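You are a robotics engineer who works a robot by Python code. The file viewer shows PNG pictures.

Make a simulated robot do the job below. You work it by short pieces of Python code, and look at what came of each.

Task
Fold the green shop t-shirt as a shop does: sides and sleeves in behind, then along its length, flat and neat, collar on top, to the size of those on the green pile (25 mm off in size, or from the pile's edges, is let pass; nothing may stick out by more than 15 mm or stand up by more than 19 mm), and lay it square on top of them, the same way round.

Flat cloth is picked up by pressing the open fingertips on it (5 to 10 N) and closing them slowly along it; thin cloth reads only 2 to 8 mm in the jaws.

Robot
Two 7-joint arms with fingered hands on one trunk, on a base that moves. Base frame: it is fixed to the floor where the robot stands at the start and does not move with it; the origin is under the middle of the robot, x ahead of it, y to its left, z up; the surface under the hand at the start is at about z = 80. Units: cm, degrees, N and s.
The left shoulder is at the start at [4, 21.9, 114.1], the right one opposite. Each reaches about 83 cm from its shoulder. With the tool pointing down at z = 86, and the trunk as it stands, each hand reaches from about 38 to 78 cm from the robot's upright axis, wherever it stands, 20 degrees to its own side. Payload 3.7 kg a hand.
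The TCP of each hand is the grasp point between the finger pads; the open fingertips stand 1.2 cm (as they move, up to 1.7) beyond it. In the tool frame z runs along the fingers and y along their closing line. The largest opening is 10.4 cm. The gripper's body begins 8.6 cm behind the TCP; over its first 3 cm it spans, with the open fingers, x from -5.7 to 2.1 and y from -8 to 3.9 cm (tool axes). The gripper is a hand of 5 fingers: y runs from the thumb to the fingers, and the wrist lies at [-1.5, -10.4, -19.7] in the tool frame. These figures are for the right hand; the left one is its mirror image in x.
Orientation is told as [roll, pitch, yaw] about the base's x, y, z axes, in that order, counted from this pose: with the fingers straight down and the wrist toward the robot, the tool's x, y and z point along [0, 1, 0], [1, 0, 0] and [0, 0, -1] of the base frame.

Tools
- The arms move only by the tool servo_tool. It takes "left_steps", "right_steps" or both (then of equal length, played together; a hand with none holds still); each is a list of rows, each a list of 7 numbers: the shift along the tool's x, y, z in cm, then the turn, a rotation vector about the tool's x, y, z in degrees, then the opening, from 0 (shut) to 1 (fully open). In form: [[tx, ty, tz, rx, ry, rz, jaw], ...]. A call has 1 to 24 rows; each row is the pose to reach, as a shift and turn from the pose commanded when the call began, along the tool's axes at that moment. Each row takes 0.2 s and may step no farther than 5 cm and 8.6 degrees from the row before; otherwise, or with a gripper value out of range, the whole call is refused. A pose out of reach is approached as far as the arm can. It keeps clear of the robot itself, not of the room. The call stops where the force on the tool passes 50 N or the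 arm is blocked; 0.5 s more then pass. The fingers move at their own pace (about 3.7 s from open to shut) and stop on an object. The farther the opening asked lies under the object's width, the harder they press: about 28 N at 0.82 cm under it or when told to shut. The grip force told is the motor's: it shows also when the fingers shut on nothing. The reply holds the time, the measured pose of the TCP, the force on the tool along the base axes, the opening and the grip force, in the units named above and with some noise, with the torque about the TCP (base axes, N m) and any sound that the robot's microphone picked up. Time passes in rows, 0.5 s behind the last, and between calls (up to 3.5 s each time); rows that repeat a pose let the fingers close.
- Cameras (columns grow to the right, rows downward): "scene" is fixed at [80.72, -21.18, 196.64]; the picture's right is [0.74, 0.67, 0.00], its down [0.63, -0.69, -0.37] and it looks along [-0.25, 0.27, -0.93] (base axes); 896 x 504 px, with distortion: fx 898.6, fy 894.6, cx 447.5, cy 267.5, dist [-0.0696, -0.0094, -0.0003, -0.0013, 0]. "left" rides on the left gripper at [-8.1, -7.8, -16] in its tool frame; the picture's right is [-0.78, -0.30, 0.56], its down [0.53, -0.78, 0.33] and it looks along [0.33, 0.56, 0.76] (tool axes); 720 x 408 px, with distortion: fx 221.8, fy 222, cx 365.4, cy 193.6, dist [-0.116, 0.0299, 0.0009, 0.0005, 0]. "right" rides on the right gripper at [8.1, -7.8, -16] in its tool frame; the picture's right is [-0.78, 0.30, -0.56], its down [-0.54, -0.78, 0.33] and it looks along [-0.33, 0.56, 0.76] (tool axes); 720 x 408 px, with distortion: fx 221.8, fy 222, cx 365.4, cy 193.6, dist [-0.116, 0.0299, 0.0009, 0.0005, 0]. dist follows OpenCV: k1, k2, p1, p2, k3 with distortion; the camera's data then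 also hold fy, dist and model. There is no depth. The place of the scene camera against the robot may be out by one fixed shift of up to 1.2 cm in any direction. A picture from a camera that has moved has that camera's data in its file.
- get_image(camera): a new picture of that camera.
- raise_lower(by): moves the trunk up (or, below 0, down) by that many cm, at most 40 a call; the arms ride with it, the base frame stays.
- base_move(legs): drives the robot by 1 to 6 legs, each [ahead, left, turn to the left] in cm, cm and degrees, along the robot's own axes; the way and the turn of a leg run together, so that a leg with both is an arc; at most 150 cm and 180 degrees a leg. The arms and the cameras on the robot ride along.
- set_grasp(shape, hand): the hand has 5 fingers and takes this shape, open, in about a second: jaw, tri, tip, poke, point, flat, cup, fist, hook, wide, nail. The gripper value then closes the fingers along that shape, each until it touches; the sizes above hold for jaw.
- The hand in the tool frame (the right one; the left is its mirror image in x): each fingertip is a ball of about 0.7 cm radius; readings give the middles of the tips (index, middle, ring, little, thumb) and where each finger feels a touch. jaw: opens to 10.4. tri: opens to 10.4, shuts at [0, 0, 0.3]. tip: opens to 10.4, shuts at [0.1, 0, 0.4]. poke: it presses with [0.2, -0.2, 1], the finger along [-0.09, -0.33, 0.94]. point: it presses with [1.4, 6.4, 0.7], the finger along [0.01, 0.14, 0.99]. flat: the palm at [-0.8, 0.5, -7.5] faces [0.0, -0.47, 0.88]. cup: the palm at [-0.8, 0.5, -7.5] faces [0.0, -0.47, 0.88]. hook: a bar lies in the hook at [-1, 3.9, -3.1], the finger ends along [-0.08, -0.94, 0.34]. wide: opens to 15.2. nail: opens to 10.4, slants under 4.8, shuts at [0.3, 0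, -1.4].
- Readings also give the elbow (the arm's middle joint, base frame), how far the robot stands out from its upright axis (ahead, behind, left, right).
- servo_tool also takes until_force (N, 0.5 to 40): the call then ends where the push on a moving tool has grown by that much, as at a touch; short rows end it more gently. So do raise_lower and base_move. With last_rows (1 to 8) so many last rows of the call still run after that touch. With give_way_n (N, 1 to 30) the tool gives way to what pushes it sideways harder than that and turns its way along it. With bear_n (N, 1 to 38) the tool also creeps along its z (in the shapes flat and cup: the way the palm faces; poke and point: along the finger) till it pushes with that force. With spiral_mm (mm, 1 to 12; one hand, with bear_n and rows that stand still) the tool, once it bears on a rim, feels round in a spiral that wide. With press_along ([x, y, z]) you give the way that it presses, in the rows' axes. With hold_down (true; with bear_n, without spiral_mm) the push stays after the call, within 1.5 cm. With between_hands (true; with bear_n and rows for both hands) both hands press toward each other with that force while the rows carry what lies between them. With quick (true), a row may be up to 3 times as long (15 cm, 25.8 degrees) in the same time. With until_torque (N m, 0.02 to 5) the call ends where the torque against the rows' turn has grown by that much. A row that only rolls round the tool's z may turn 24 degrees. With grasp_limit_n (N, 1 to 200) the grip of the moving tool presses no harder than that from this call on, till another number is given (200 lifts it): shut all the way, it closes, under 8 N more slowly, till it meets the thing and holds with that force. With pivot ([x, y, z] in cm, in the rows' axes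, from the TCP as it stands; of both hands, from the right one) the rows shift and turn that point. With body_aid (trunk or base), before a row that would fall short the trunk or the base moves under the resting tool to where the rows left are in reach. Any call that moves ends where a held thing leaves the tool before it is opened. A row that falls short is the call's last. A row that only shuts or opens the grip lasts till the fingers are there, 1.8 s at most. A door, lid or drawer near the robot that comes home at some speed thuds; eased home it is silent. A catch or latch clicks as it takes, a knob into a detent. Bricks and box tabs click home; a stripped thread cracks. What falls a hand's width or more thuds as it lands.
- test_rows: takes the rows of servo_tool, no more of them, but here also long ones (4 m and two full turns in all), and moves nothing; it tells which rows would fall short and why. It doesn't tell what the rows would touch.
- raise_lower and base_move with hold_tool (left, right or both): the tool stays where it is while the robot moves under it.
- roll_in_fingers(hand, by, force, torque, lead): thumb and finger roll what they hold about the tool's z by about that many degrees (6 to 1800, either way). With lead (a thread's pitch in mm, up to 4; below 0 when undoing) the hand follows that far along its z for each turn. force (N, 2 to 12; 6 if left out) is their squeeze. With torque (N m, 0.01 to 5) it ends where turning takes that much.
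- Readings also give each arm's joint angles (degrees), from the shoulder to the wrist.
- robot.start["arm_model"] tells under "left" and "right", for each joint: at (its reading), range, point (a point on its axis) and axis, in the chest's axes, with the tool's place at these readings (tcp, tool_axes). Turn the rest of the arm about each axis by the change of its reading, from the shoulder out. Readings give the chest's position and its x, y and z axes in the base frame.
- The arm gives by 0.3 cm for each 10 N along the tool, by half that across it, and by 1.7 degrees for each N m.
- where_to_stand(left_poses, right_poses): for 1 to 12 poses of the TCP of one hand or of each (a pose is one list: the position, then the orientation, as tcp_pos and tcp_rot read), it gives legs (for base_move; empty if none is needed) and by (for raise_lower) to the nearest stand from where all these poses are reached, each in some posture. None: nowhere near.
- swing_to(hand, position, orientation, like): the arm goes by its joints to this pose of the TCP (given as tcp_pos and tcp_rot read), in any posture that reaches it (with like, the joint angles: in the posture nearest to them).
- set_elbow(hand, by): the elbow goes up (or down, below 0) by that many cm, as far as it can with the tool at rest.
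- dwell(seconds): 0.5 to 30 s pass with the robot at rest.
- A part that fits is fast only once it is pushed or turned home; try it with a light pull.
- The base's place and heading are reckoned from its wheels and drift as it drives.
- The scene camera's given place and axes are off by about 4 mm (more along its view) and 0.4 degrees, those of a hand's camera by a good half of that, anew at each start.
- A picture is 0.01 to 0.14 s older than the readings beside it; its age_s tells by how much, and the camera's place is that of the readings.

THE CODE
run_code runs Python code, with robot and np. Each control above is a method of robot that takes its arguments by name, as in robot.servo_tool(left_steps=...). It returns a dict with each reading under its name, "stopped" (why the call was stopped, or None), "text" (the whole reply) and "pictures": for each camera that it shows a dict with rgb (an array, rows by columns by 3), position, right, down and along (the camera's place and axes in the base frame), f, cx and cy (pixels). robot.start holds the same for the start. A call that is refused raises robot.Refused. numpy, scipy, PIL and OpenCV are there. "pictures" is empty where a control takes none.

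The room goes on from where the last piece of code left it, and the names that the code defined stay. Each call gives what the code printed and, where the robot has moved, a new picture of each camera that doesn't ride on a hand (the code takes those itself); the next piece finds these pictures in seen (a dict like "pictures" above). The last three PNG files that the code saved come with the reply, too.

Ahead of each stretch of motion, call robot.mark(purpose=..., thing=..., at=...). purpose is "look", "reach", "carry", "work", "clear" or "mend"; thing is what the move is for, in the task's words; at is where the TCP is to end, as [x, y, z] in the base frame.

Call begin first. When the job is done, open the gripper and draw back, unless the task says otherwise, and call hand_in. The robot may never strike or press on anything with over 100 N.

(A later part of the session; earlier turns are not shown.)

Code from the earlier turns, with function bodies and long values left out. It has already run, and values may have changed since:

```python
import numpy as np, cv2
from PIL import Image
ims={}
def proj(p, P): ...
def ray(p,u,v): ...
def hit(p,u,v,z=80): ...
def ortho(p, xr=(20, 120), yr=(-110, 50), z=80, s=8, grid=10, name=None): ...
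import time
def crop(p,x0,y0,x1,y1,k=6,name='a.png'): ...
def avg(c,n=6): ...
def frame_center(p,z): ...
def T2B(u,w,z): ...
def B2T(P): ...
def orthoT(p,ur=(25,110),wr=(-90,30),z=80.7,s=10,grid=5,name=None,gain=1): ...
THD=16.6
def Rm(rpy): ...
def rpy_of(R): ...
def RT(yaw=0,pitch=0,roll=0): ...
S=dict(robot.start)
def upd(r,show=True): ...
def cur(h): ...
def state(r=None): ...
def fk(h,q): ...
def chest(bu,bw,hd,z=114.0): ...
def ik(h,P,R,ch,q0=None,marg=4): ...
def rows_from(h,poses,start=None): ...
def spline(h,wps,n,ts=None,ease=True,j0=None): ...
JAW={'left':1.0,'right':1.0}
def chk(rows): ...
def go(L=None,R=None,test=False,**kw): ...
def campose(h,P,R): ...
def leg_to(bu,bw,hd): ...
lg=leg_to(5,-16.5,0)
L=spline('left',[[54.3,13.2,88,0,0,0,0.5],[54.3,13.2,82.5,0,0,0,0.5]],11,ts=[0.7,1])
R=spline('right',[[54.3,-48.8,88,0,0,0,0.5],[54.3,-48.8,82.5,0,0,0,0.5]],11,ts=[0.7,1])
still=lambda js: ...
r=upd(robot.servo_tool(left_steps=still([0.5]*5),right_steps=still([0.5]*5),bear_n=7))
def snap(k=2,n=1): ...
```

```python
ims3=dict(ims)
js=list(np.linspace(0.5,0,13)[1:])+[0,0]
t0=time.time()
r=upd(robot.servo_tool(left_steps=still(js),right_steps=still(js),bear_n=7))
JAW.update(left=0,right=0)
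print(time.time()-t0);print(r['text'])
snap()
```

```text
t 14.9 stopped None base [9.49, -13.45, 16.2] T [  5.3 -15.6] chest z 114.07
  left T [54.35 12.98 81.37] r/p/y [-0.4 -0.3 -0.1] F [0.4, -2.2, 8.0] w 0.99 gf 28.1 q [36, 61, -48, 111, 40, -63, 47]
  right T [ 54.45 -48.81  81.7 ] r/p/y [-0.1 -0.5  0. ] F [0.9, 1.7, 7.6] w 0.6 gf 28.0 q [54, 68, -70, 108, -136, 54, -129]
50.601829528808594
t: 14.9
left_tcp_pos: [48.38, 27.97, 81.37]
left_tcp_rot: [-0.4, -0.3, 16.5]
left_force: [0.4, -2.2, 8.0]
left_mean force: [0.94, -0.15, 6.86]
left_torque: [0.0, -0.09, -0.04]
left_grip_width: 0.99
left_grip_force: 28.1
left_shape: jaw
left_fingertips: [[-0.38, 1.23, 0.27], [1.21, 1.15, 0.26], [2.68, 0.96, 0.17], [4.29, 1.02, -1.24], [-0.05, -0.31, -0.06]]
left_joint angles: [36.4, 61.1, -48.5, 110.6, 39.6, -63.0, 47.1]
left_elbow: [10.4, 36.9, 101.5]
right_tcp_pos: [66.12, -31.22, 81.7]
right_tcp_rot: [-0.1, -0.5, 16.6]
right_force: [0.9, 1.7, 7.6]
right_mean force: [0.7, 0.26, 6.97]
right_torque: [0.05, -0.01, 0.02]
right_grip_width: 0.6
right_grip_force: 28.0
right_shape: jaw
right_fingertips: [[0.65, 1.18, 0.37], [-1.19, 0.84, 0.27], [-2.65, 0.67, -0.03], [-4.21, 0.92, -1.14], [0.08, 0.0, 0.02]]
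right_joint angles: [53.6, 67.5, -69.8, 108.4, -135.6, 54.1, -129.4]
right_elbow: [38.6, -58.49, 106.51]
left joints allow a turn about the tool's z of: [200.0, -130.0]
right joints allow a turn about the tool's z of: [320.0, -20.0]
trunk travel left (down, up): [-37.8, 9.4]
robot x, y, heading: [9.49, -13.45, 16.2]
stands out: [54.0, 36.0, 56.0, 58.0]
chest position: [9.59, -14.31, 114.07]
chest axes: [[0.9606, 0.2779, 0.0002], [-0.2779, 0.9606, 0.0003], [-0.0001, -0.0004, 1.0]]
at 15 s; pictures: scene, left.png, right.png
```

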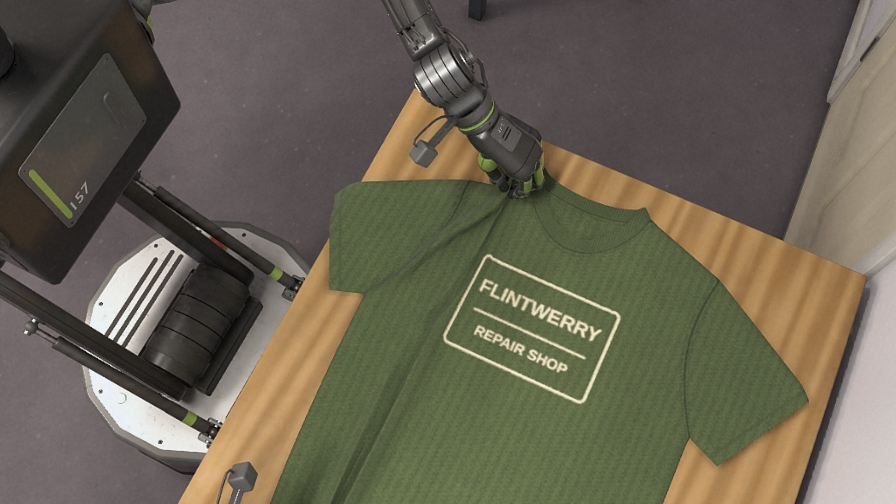

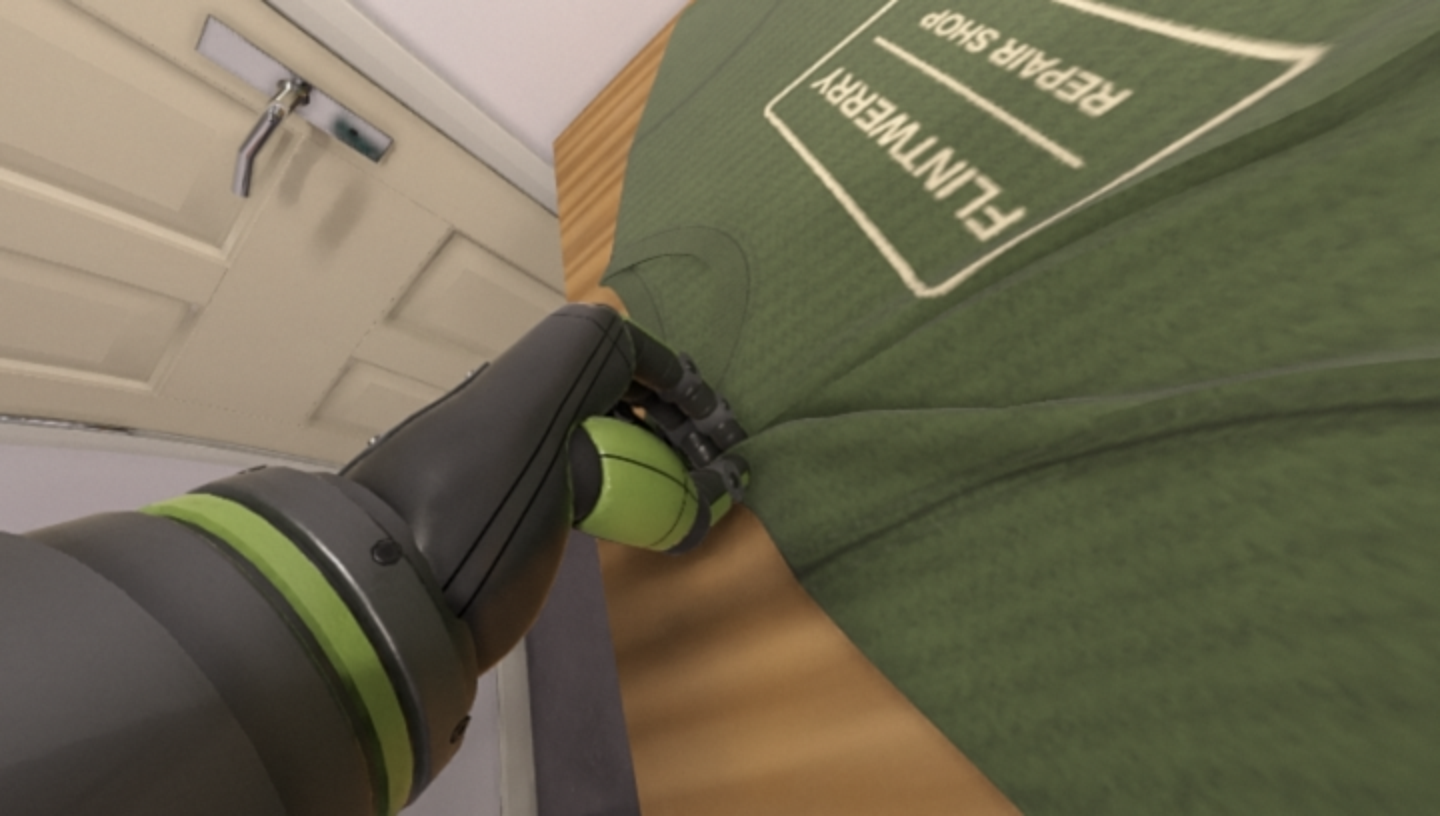

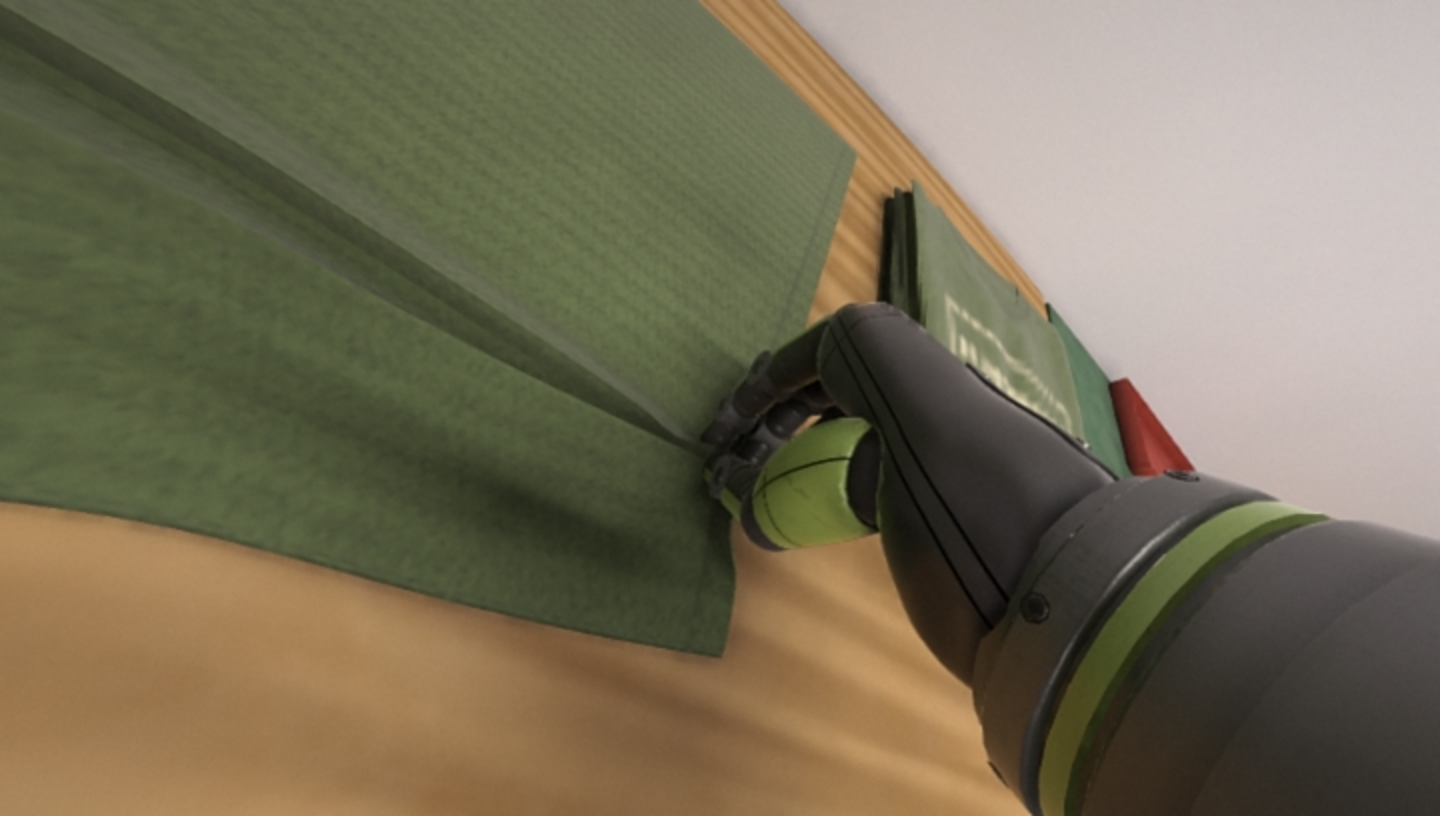

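```python
def two(path,n,wl,wr,j=0,ts=None,ease=True):
    L=spline('left',[[u,wl+dw,z,0,p,0,j] for u,z,p,dw in path],n,ts,ease)
    R=spline('right',[[u,wr+dw,z,0,p,0,j] for u,z,p,dw in path],n,ts,ease)
    return L,R
L,R=two([(53.5,91,-7,0),(50,104,-28,0.3),(43,121,-55,0.7),(35,135,-68,1)],22,13.1,-48.8)
go(L,R,test=True)
robot.mark(purpose='work',thing='green t-shirt: lift by the fold line to turn it face down with the first side folded in',at=[float(v) for v in T2B(35,-47.8,135)])
L,R=two([(53.5,93,-9,0)],7,13.1,-48.8)
r=go(L,R)
snap()
```

```text
steps [(np.float64(3.06), np.float64(5.34)), (np.float64(3.04), np.float64(5.31))]
left hand would fall short: row 11, 12, 13, 14, 15, 16, 17, 18, 19, 20, 21, 22 (row 11: joint 4 at its end (1 is at the shoulder); short by 2.7 cm and 4.0 degrees; the last pose is in reach with the trunk moved by -5.0 cm; with body_aid the robot looks for a place from which the rows are in reach)
right hand would fall short: row 12, 13, 14, 15, 16, 17, 18, 19, 20, 21, 22 (row 12: joint 4 at its end (1 is at the shoulder); short by 3.1 cm and 5.0 degrees; the last pose is in reach with the trunk moved by -5.0 cm; with body_aid the robot looks for a place from which the rows are in reach)
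left fingertips at the last pose, as now bent (base frame): [[30.7, 23.3, 135.7], [30.2, 24.8, 135.6], [29.5, 26.2, 135.4], [27.9, 27.3, 136.0], [29.7, 23.3, 134.4]]
right fingertips at the last pose, as now bent (base frame): [[48.1, -34.9, 135.6], [48.4, -36.7, 135.4], [48.5, -38.2, 135.3], [47.9, -40.1, 136.0], [47.3, -35.6, 134.7]]
steps [(np.float64(2.38), np.float64(1.78)), (np.float64(2.31), np.float64(1.73))]
t 16.7 stopped None base [9.48, -13.45, 16.2] T [  5.2 -15.6] chest z 114.08
  left T [53.47 13.17 92.52] r/p/y [ 0.5 -8.6  0.1] F [0.4, -0.9, -0.5] w 0.73 gf 28.0 q [41, 69, -41, 124, 44, -70, 50]
  right T [ 53.51 -48.79  92.57] r/p/y [ 0.2 -8.6 -0.4] F [0.1, 0.7, -0.1] w 0.57 gf 28.2 q [60, 76, -63, 121, -132, 60, -127]
at 17 s; pictures: scene, left.png, right.png
```

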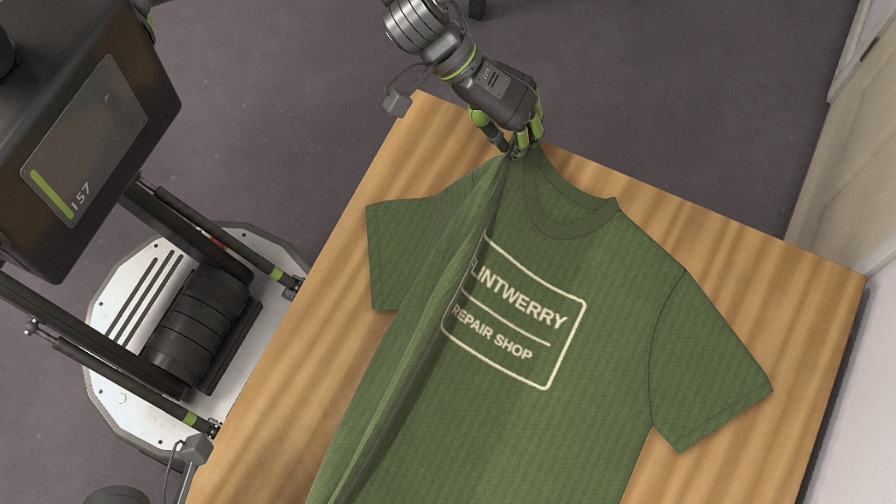

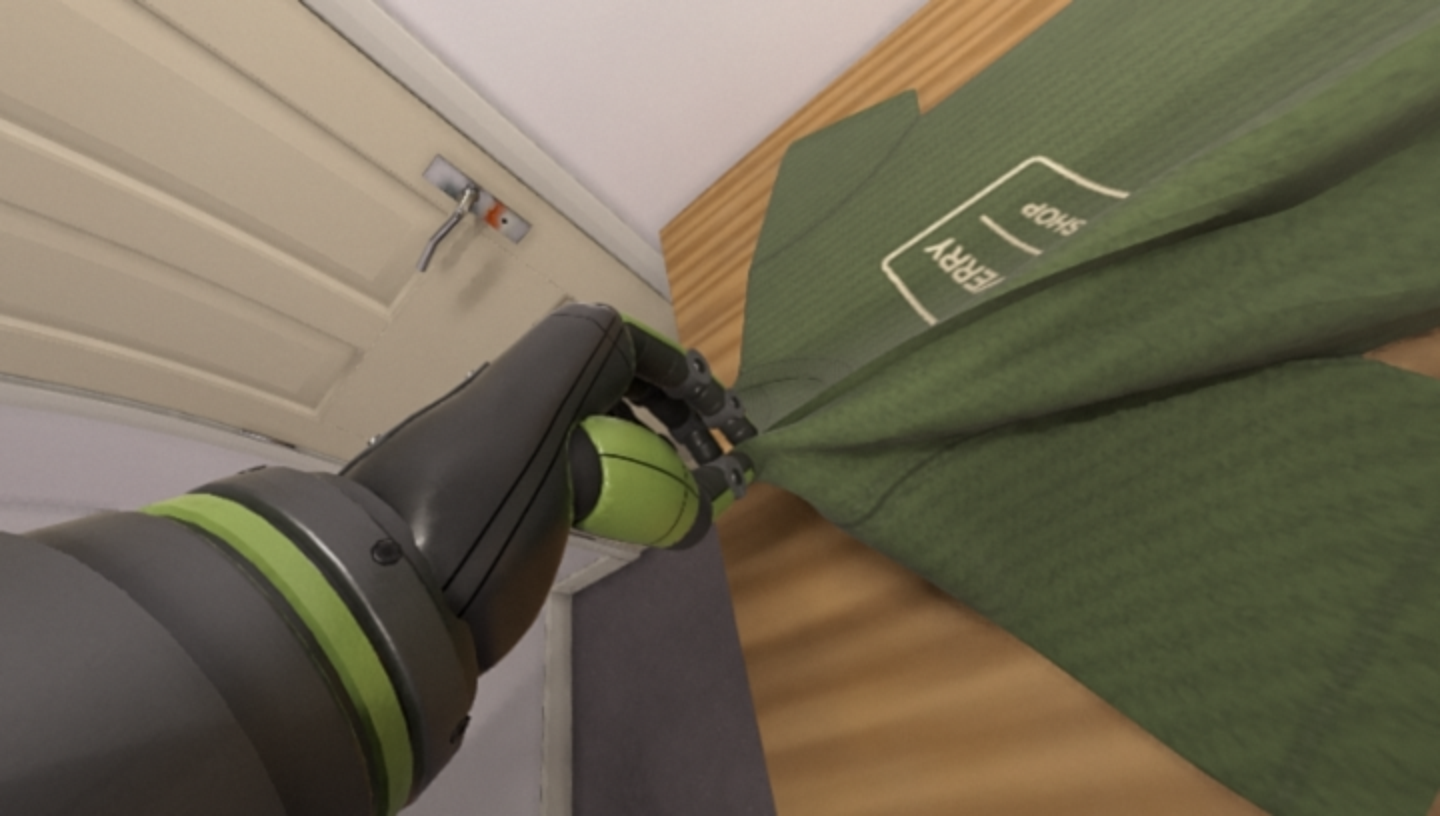

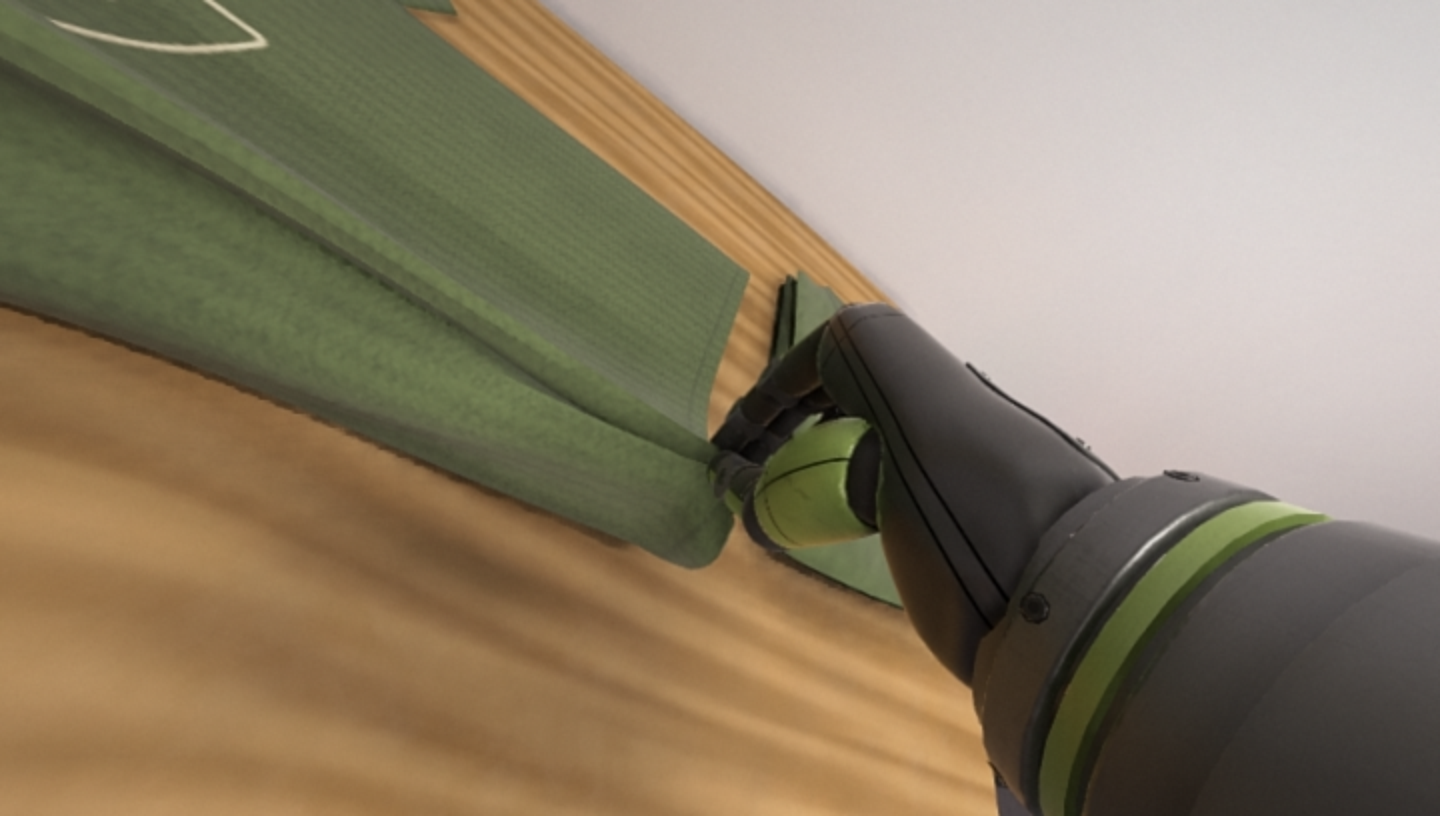

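```python
def chest_now(dz=0):
    c=np.array(S['chest position'])+[0,0,dz];return c,np.array(S['chest axes']).T
for dz in (0,-8,-14):
  ch=chest_now(dz)
  print('dz',dz)
  for h,w in(('left',14),('right',-48)):
    q=None;out=[]
    for u,z,p in[(54,105,-25),(53,118,-50),(46,132,-65),(39,134,-70),(33,132,-75),(33,126,-75),(36,124,-70),(45,115,-55),(55,105,-35),(65,95,-20),(75,86,-5),(80,83,-8),(82.5,83,-15),(82.5,83,-22)]:
        q,e=ik(h,T2B(u,w,z),RT(0,p),ch,q,marg=3);out.append(f'{e:.1f}/{q[3]:.0f}/{abs(q[5]):.0f}')
    print(' ',h,' '.join(out))
```

```text
dz 0
  left 0.0/131/67 0.0/138/58 0.0/141/61 2.2/141/50 5.2/141/40 7.9/141/34 7.6/141/34 5.1/141/35 0.0/133/52 0.0/104/42 0.0/57/38 0.0/29/32 0.0/18/24 0.0/33/17
  right 0.0/129/61 0.0/137/54 0.0/139/57 1.8/141/55 4.7/141/62 7.3/141/58 6.9/141/57 4.4/141/44 0.0/132/48 0.0/102/35 0.0/55/33 0.5/29/29 0.8/24/20 0.0/29/12
dz -8
  left 0.0/126/81 0.0/130/74 0.0/128/82 0.0/133/87 0.7/141/90 4.1/141/96 3.9/141/91 2.6/141/80 0.0/130/83 0.0/104/79 0.0/61/72 0.0/39/57 0.0/35/46 0.0/45/42
  right 0.0/124/73 0.0/129/64 0.0/127/72 0.0/132/75 0.3/141/66 3.7/141/63 3.4/141/66 2.1/141/59 0.0/129/52 0.0/102/39 0.0/58/40 0.0/35/36 0.1/31/29 0.0/42/20
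dz -14
  left 0.0/120/91 0.0/122/83 0.0/117/89 0.0/122/95 0.0/132/97 0.7/141/96 0.5/141/93 0.0/141/89 0.0/125/89 0.0/102/84 0.0/60/76 0.0/40/62 0.0/38/53 0.0/49/48
  right 0.0/118/81 0.0/121/73 0.0/116/79 0.0/121/84 0.0/131/83 0.3/141/67 0.1/141/67 0.0/139/64 0.0/124/67 0.0/100/64 0.0/58/62 0.0/37/48 0.0/34/38 0.0/46/31
at 17 s; pictures: none, as the robot has not moved
```

```python
for dz in (-12,):
  ch=chest_now(dz)
  for h,w in(('left',14),('right',-48)):
    q=None
    for u,z,p in[(53.5,93,-9),(53,105,-25),(51,118,-45),(45,131,-58),(38,134,-62),(33.5,131,-62),(33.5,127,-60),(37,123,-56),(45,115,-48),(55,105,-35),(65,95,-20),(75,86,-5),(80,83,-8),(82.5,83,-15)]:
        q,e=ik(h,T2B(u,w,z),RT(0,p),ch,q,marg=3)
        el=ch[0]+ch[1]@fk(h,q)[2][3]
        print(h,(u,z,p),f'{e:.1f}',q.round().astype(int),B2T(el).round())
```

```text
left (53.5, 93, -9) 0.0 [ 60  66 -35 121  60 -86  42] [22. 34. 97.]
left (53, 105, -25) 0.0 [ 70  66 -29 124  59 -88  42] [23. 34. 99.]
left (51, 118, -45) 0.0 [ 82  64 -24 125  55 -88  41] [ 24.  33. 102.]
left (45, 131, -58) 0.0 [104  57 -24 118  55 -95  36] [ 26.  31. 108.]
left (38, 134, -62) 0.0 [ 114   57  -21  120   60 -103   37] [ 25.  31. 111.]
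left (33.5, 131, -62) 0.0 [ 115   61  -16  127   68 -108   42] [ 23.  33. 110.]
left (33.5, 127, -60) 0.0 [ 106   66   -9  134   72 -107   45] [ 22.  34. 108.]
left (37, 123, -56) 0.0 [  90   68   -4  138   70 -102   46] [ 21.  35. 104.]
left (45, 115, -48) 0.0 [ 62  66   1 139  58 -93  43] [22. 34. 98.]
left (55, 105, -35) 0.0 [ 53  59 -13 127  46 -85  38] [24. 32. 94.]
left (65, 95, -20) 0.0 [ 57  46 -26 103  41 -81  28] [29. 28. 91.]
left (75, 86, -5) 0.0 [ 69  29 -34  60  40 -74  12] [36. 20. 93.]
left (80, 83, -8) 0.0 [ 73  22 -35  40  39 -60   4] [38. 16. 95.]
left (82.5, 83, -15) 0.0 [ 72  21 -35  37  38 -50   3] [38. 16. 95.]
right (53.5, 93, -9) 0.0 [  75   72  -55  119 -116   78 -136] [ 20. -68. 100.]
right (53, 105, -25) 0.0 [  85   73  -48  122 -116   79 -135] [ 19. -68. 102.]
right (51, 118, -45) 0.0 [  94   72  -41  123 -120   78 -135] [ 19. -68. 104.]
right (45, 131, -58) 0.0 [ 111   65  -36  117 -119   86 -140] [ 22. -67. 109.]
right (38, 134, -62) 0.0 [ 120   65  -32  119 -114   93 -140] [ 20. -67. 111.]
right (33.5, 131, -62) 0.0 [ 121   71  -28  127 -107   96 -136] [ 17. -68. 109.]
right (33.5, 127, -60) 0.0 [ 116   80  -27  133 -102   90 -133] [ 14. -70. 106.]
right (37, 123, -56) 0.0 [ 109   86  -32  136 -104   81 -131] [ 11. -70. 105.]
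right (45, 115, -48) 0.0 [  96   88  -44  138 -116   69 -127] [ 11. -70. 104.]
right (55, 105, -35) 0.0 [  85   77  -55  126 -127   66 -129] [ 17. -69. 102.]
right (65, 95, -20) 0.0 [  81   61  -63  101 -127   64 -139] [ 26. -65. 100.]
right (75, 86, -5) 0.0 [  82   37  -66   58 -119   62 -161] [ 35. -56.  99.]
right (80, 83, -8) 0.0 [  86   28  -80   37 -106   47 -169] [ 38. -52. 100.]
right (82.5, 83, -15) 0.0 [  86   26  -87   33 -101   37 -169] [ 38. -51. 100.]
at 17 s; pictures: none, as the robot has not moved
```

```python
r=upd(robot.raise_lower(by=-12,hold_tool='both'))
L,R=two([(52.5,105,-25,0.3),(50,118,-45,0.6),(45,130,-58,0.9),(38.5,133.5,-62,1),(33.5,131,-62,1),(33.3,128,-60,1)],22,13.1,-48.8)
a=robot.test_rows(left_steps=rows_from('left',L),right_steps=rows_from('right',R));print(a['text']);print(a.keys())
if 'fall short' not in a['text']:
    r=go(L,R)
    snap()
```

```text
t 20.0 stopped None base [9.48, -13.45, 16.2] T [  5.2 -15.6] chest z 101.79
  left T [53.49 13.14 92.53] r/p/y [ 0.5 -8.7  0.1] F [0.2, -0.8, -0.6] w 0.73 gf 27.7 q [61, 65, -36, 122, 59, -88, 44]
  right T [ 53.46 -48.79  92.65] r/p/y [-0.1 -8.7 -0.2] F [0.1, 0.6, -0.4] w 0.57 gf 28.0 q [78, 73, -58, 119, -115, 76, -136]
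every row is in reach
left fingertips at the last pose, as now bent (base frame): [[29.1, 22.7, 128.8], [28.5, 24.6, 128.9], [27.5, 25.9, 128.6], [26.1, 27.1, 129.3], [27.9, 22.9, 127.8]]
right fingertips at the last pose, as now bent (base frame): [[46.6, -36.0, 128.8], [46.7, -37.2, 128.6], [46.8, -38.9, 128.4], [46.3, -40.6, 129.2], [45.6, -36.5, 128.0]]
dict_keys(['stopped', 'text', 'every row is in reach', 'left fingertips at the last pose, as now bent (base frame)', 'right fingertips at the last pose, as now bent (base frame)', 'pictures'])
steps [(np.float64(3.3), np.float64(4.65)), (np.float64(3.29), np.float64(4.64))]
t 25.1 stopped stopped in row 22 (right hand): the held thing left the tool; the commanded pose is now the measured one base [9.49, -13.45, 16.2] T [  5.3 -15.6] chest z 101.99
  left T [ 33.2   14.33 128.03] r/p/y [  0.2 -60.2  -0. ] F [-0.1, 0.2, -1.6] w 0.65 gf 28.1 q [117, 74, -24, 132, 76, -98, 47]
  right T [ 33.2  -47.86 128.01] r/p/y [  0.1 -60.2  -0.2] F [0.1, 0.1, 0.3] w 0.16 gf 28.2 q [116, 76, -25, 131, -103, 95, -134]
at 26 s; pictures: scene, left.png, right.png
```

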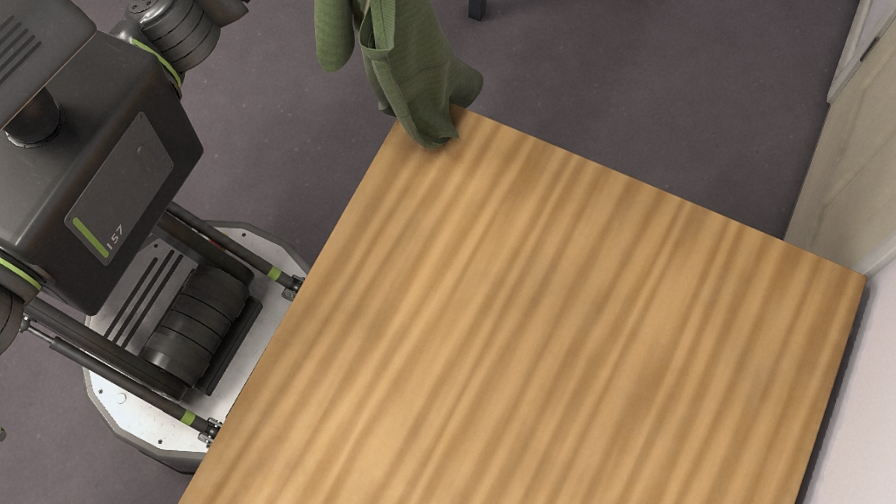

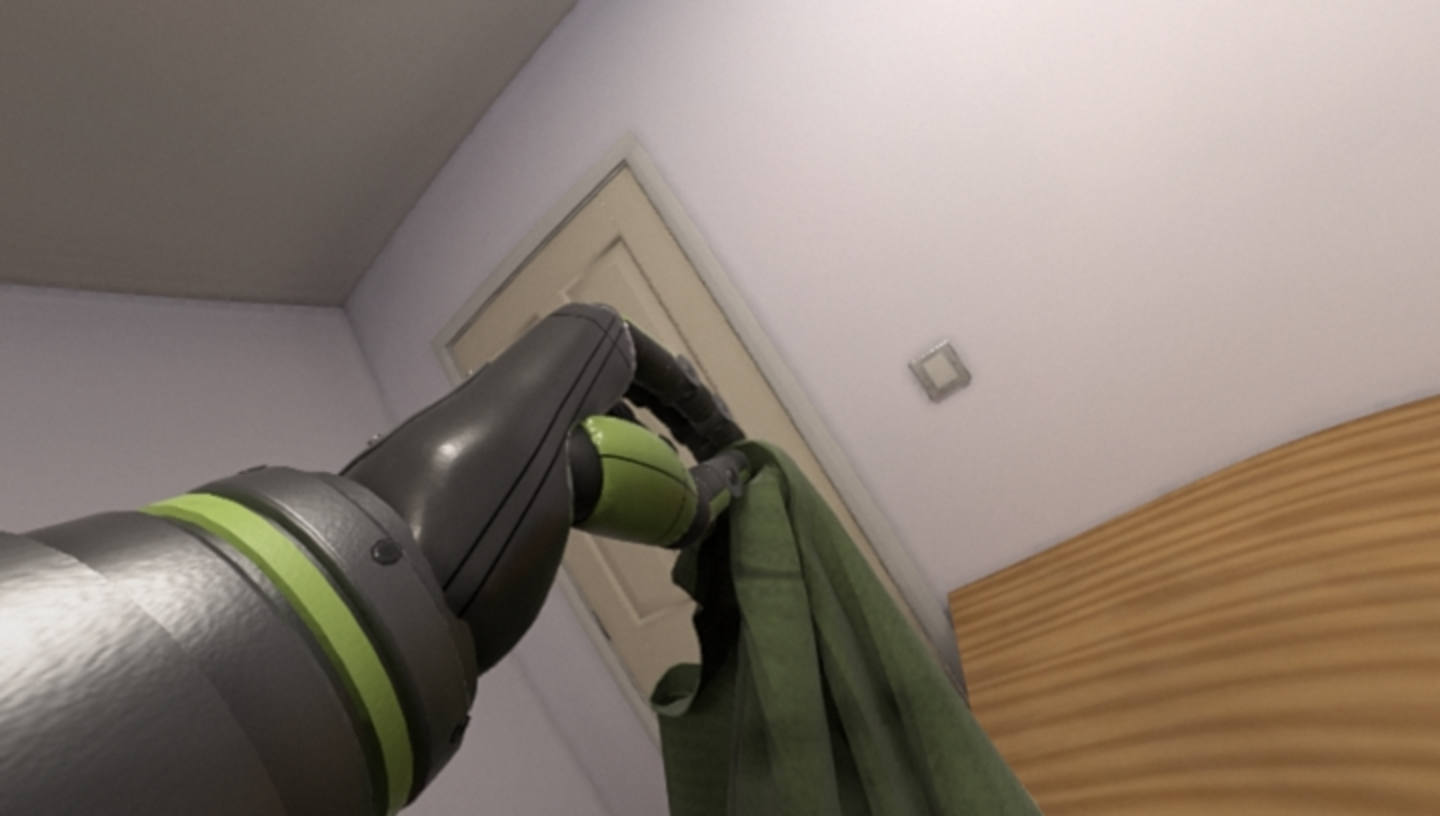

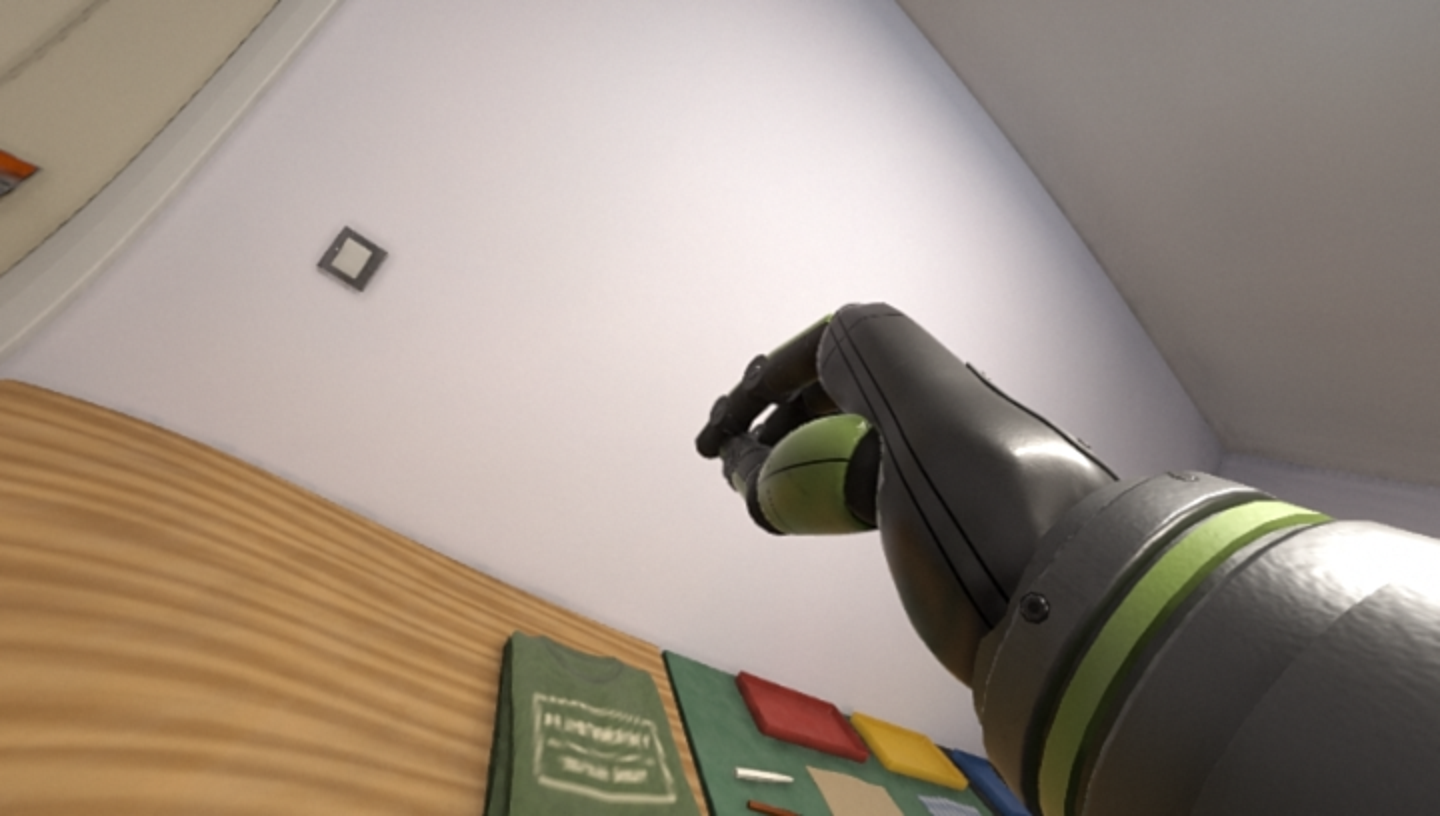

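```python
ims4=dict(ims)
crop(ims['left'],280,170,520,408,4,'a.png')
p=robot.get_image(camera='scene')['pictures']['scene']
crop(p,290,0,520,170,5,'b.png')
orthoT(ims['right'],name='c.png',wr=(-95,-45),ur=(50,100),s=16,z=83)
L=spline('left',[[45,9,138,0,-66,0,0],[54,-6,153,0,-78,0,0]],17)
R=spline('right',[[46,-44,110,0,-30,40,0.4],[52,-36,95,0,0,80,0.6]],17)
go(L,R,test=True)
ch=chest_now()
for h,PP in(('left',L),('right',R)):
    q=None
    for P,Rr,j in PP[::2]:
        q,e=ik(h,P,Rr,ch,q,marg=3);pts=fk(h,q)[2]
        print(h,B2T(P).round(),f'{e:.1f}',q.round().astype(int),B2T(ch[0]+ch[1]@pts[3]).round(),B2T(ch[0]+ch[1]@pts[5]).round())
```

```text
steps [(np.float64(2.97), np.float64(1.61)), (np.float64(3.42), np.float64(7.17))]
every row is in reach
left fingertips at the last pose, as now bent (base frame): [[54.3, 9.7, 154.1], [53.9, 11.0, 154.0], [53.0, 12.4, 153.5], [51.5, 13.5, 154.0], [53.5, 9.7, 152.9]]
right fingertips at the last pose, as now bent (base frame): [[60.2, -19.1, 95.5], [60.4, -19.4, 93.6], [60.7, -20.0, 92.2], [61.4, -21.3, 90.9], [59.6, -19.8, 94.8]]
left [ 34.  14. 128.] 0.0 [117  73 -25 131  75 -98  47] [ 17.  35. 108.] [ 11.  16. 129.]
left [ 37.  13. 131.] 0.0 [117  67 -29 127  67 -96  45] [ 20.  34. 110.] [ 14.  15. 131.]
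left [ 41.  12. 134.] 0.0 [118  59 -35 121  58 -94  44] [ 24.  32. 112.] [ 19.  13. 133.]
left [ 45.   9. 137.] 0.0 [120  52 -40 113  50 -91  42] [ 26.  29. 114.] [ 22.  11. 136.]
left [ 47.   7. 141.] 0.0 [122  44 -44 105  43 -87  41] [ 28.  26. 116.] [ 25.   8. 139.]
left [ 50.   3. 145.] 0.0 [125  37 -47  97  37 -83  41] [ 30.  23. 118.] [ 28.   5. 141.]
left [ 52.  -0. 148.] 0.0 [127  28 -50  87  31 -78  41] [ 31.  19. 121.] [ 30.   1. 144.]
left [ 54.  -4. 152.] 0.0 [131  20 -52  77  27 -73  42] [ 31.  15. 123.] [ 32.  -3. 146.]
left [ 54.  -6. 153.] 0.0 [132  17 -53  72  25 -71  42] [ 31.  13. 124.] [ 33.  -5. 147.]
right [ 34. -48. 128.] 0.0 [ 114   77  -25  131 -103   92 -134] [ 15. -69. 107.] [ 11. -50. 129.]
right [ 37. -47. 124.] 0.0 [ 106   87  -30  131  -96   76 -133] [ 10. -70. 104.] [ 15. -52. 127.]
right [ 41. -46. 119.] 0.0 [ 100   95  -41  130  -88   58 -135] [  7. -70. 103.] [ 20. -54. 124.]
right [ 44. -45. 114.] 0.0 [  94   96  -51  126  -79   47 -139] [  6. -70. 103.] [ 26. -57. 120.]
right [ 47. -44. 109.] 0.0 [  88   95  -59  122  -68   38 -146] [  7. -70. 103.] [ 31. -58. 116.]
right [ 49. -42. 104.] 0.0 [  82   91  -65  118  -56   32 -154] [ 10. -70. 103.] [ 35. -59. 111.]
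right [ 51. -39. 100.] 0.0 [  75   86  -69  115  -41   27 -163] [ 12. -70. 102.] [ 39. -58. 105.]
right [ 52. -37.  96.] 0.0 [  59   81  -61  112  -29   23 -169] [ 15. -69.  99.] [ 41. -56.  99.]
right [ 52. -36.  95.] 0.0 [  51   78  -56  112  -27   23 -169] [ 15. -69.  98.] [ 42. -56.  97.]
at 30 s; pictures: scene, a.png, b.png, c.png
```

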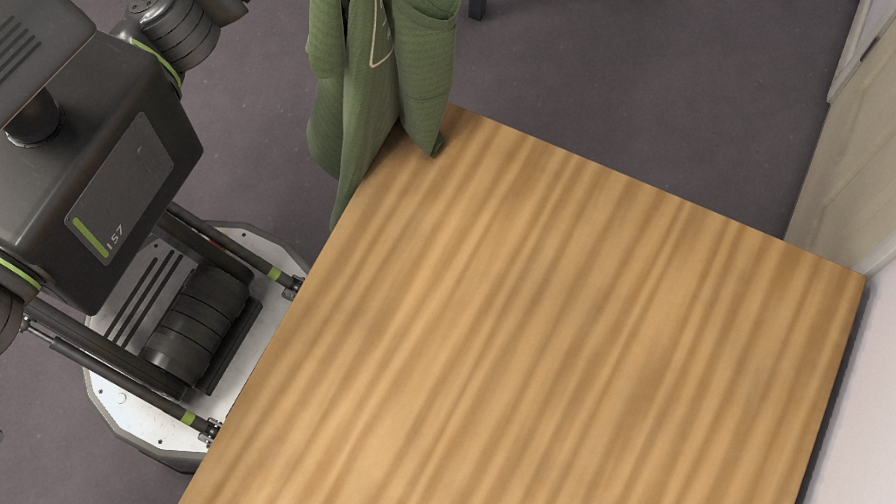

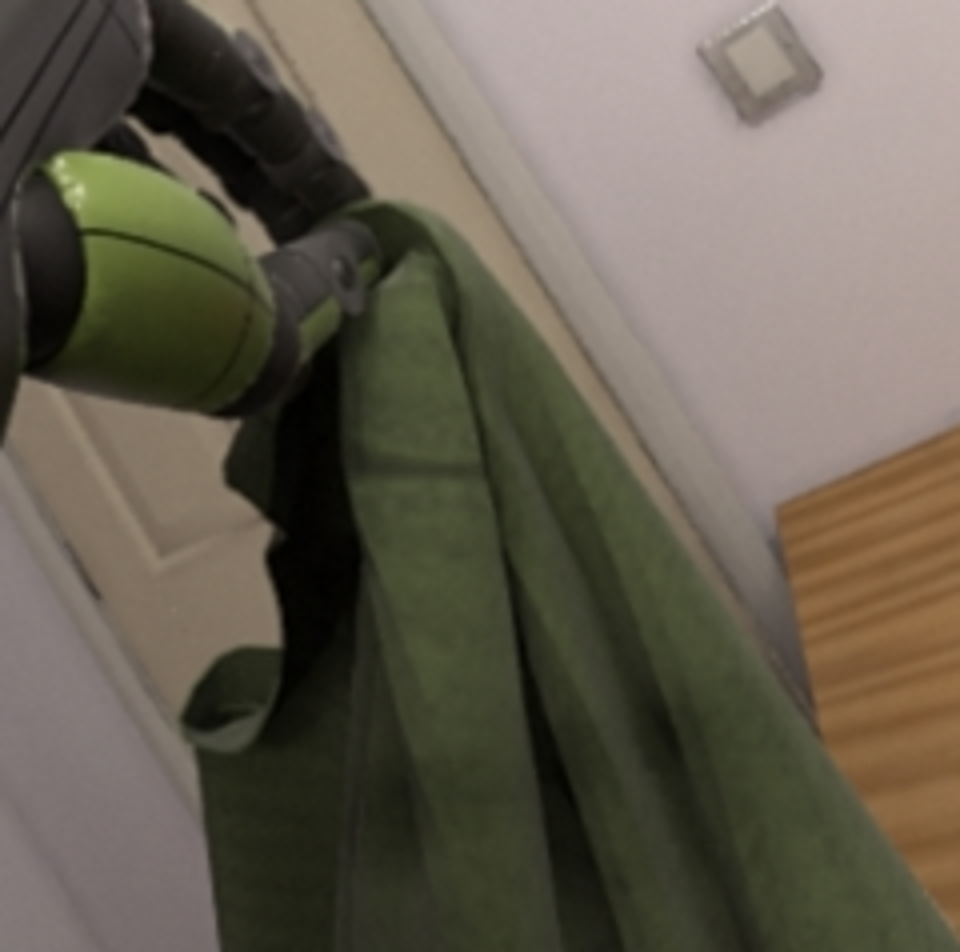

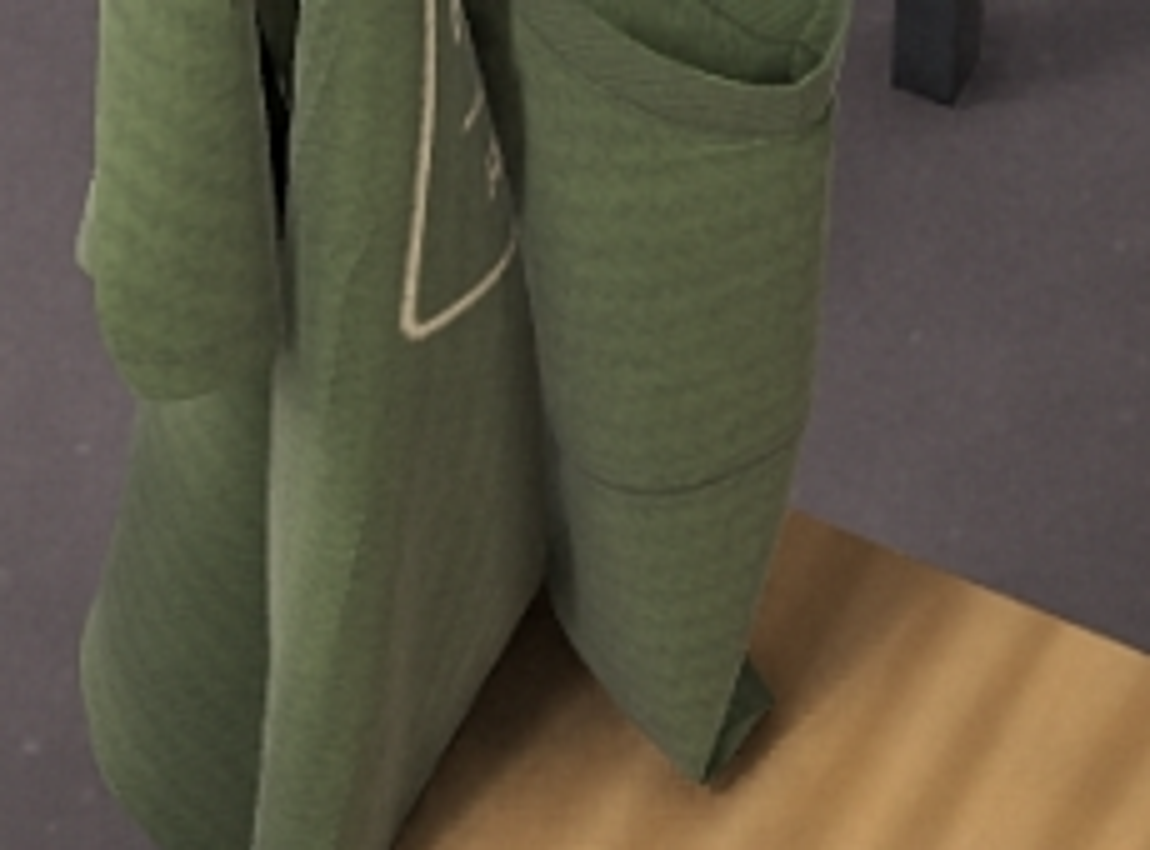

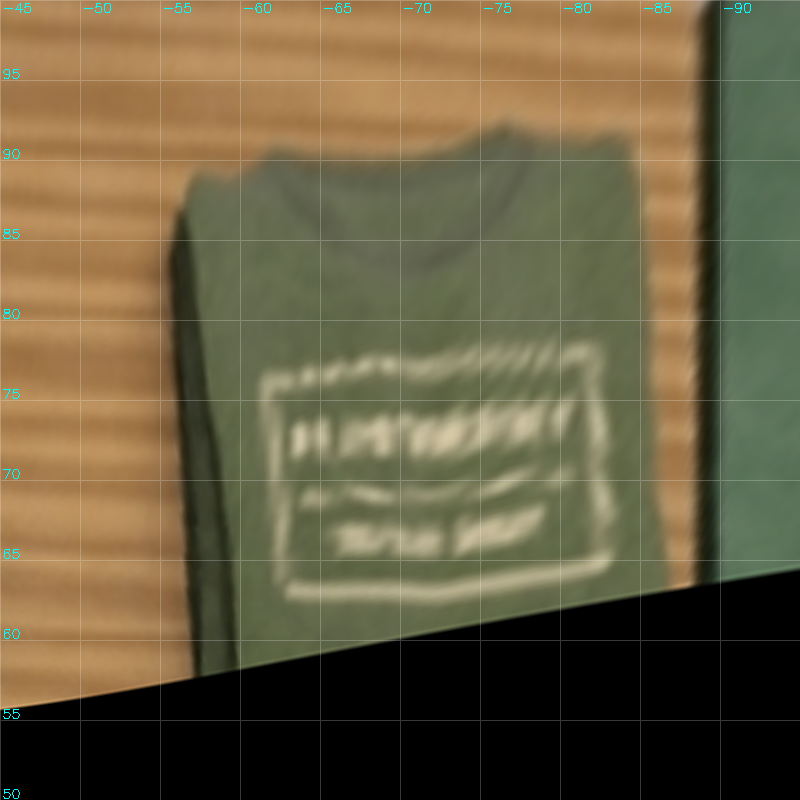

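```python
r=upd(robot.get_image(camera='left'),show=False)
robot.mark(purpose='mend',thing='green t-shirt: bring it over the table to retake the hem',at=[float(v) for v in T2B(54,-6,155)])
L=spline('left',[[42,10,142,0,-68,0,0],[54,-6,155,0,-78,0,0]],20)
R=spline('right',[[46,-44,110,0,-30,40,0.5],[52,-37,95,0,0,80,0.8]],20)
r=go(L,R)
snap()
```

```text
steps [(np.float64(2.59), np.float64(1.12)), (np.float64(2.85), np.float64(5.91))]
t 37.2 stopped None base [9.48, -13.45, 16.2] T [  5.2 -15.6] chest z 101.99
  left T [ 54.17  -5.9  154.98] r/p/y [  0.6 -78.   -0.7] F [0.3, -0.3, -1.6] w 0.65 gf 27.7 q [134, 15, -51, 66, 26, -69, 39]
  right T [ 52.15 -37.06  94.89] r/p/y [79.8  0.1  0. ] F [0.0, 0.1, 0.1] w 8.19 gf 0.1 q [54, 80, -59, 111, -23, 24, -173]
at 38 s; pictures: scene, left.png, right.png
```

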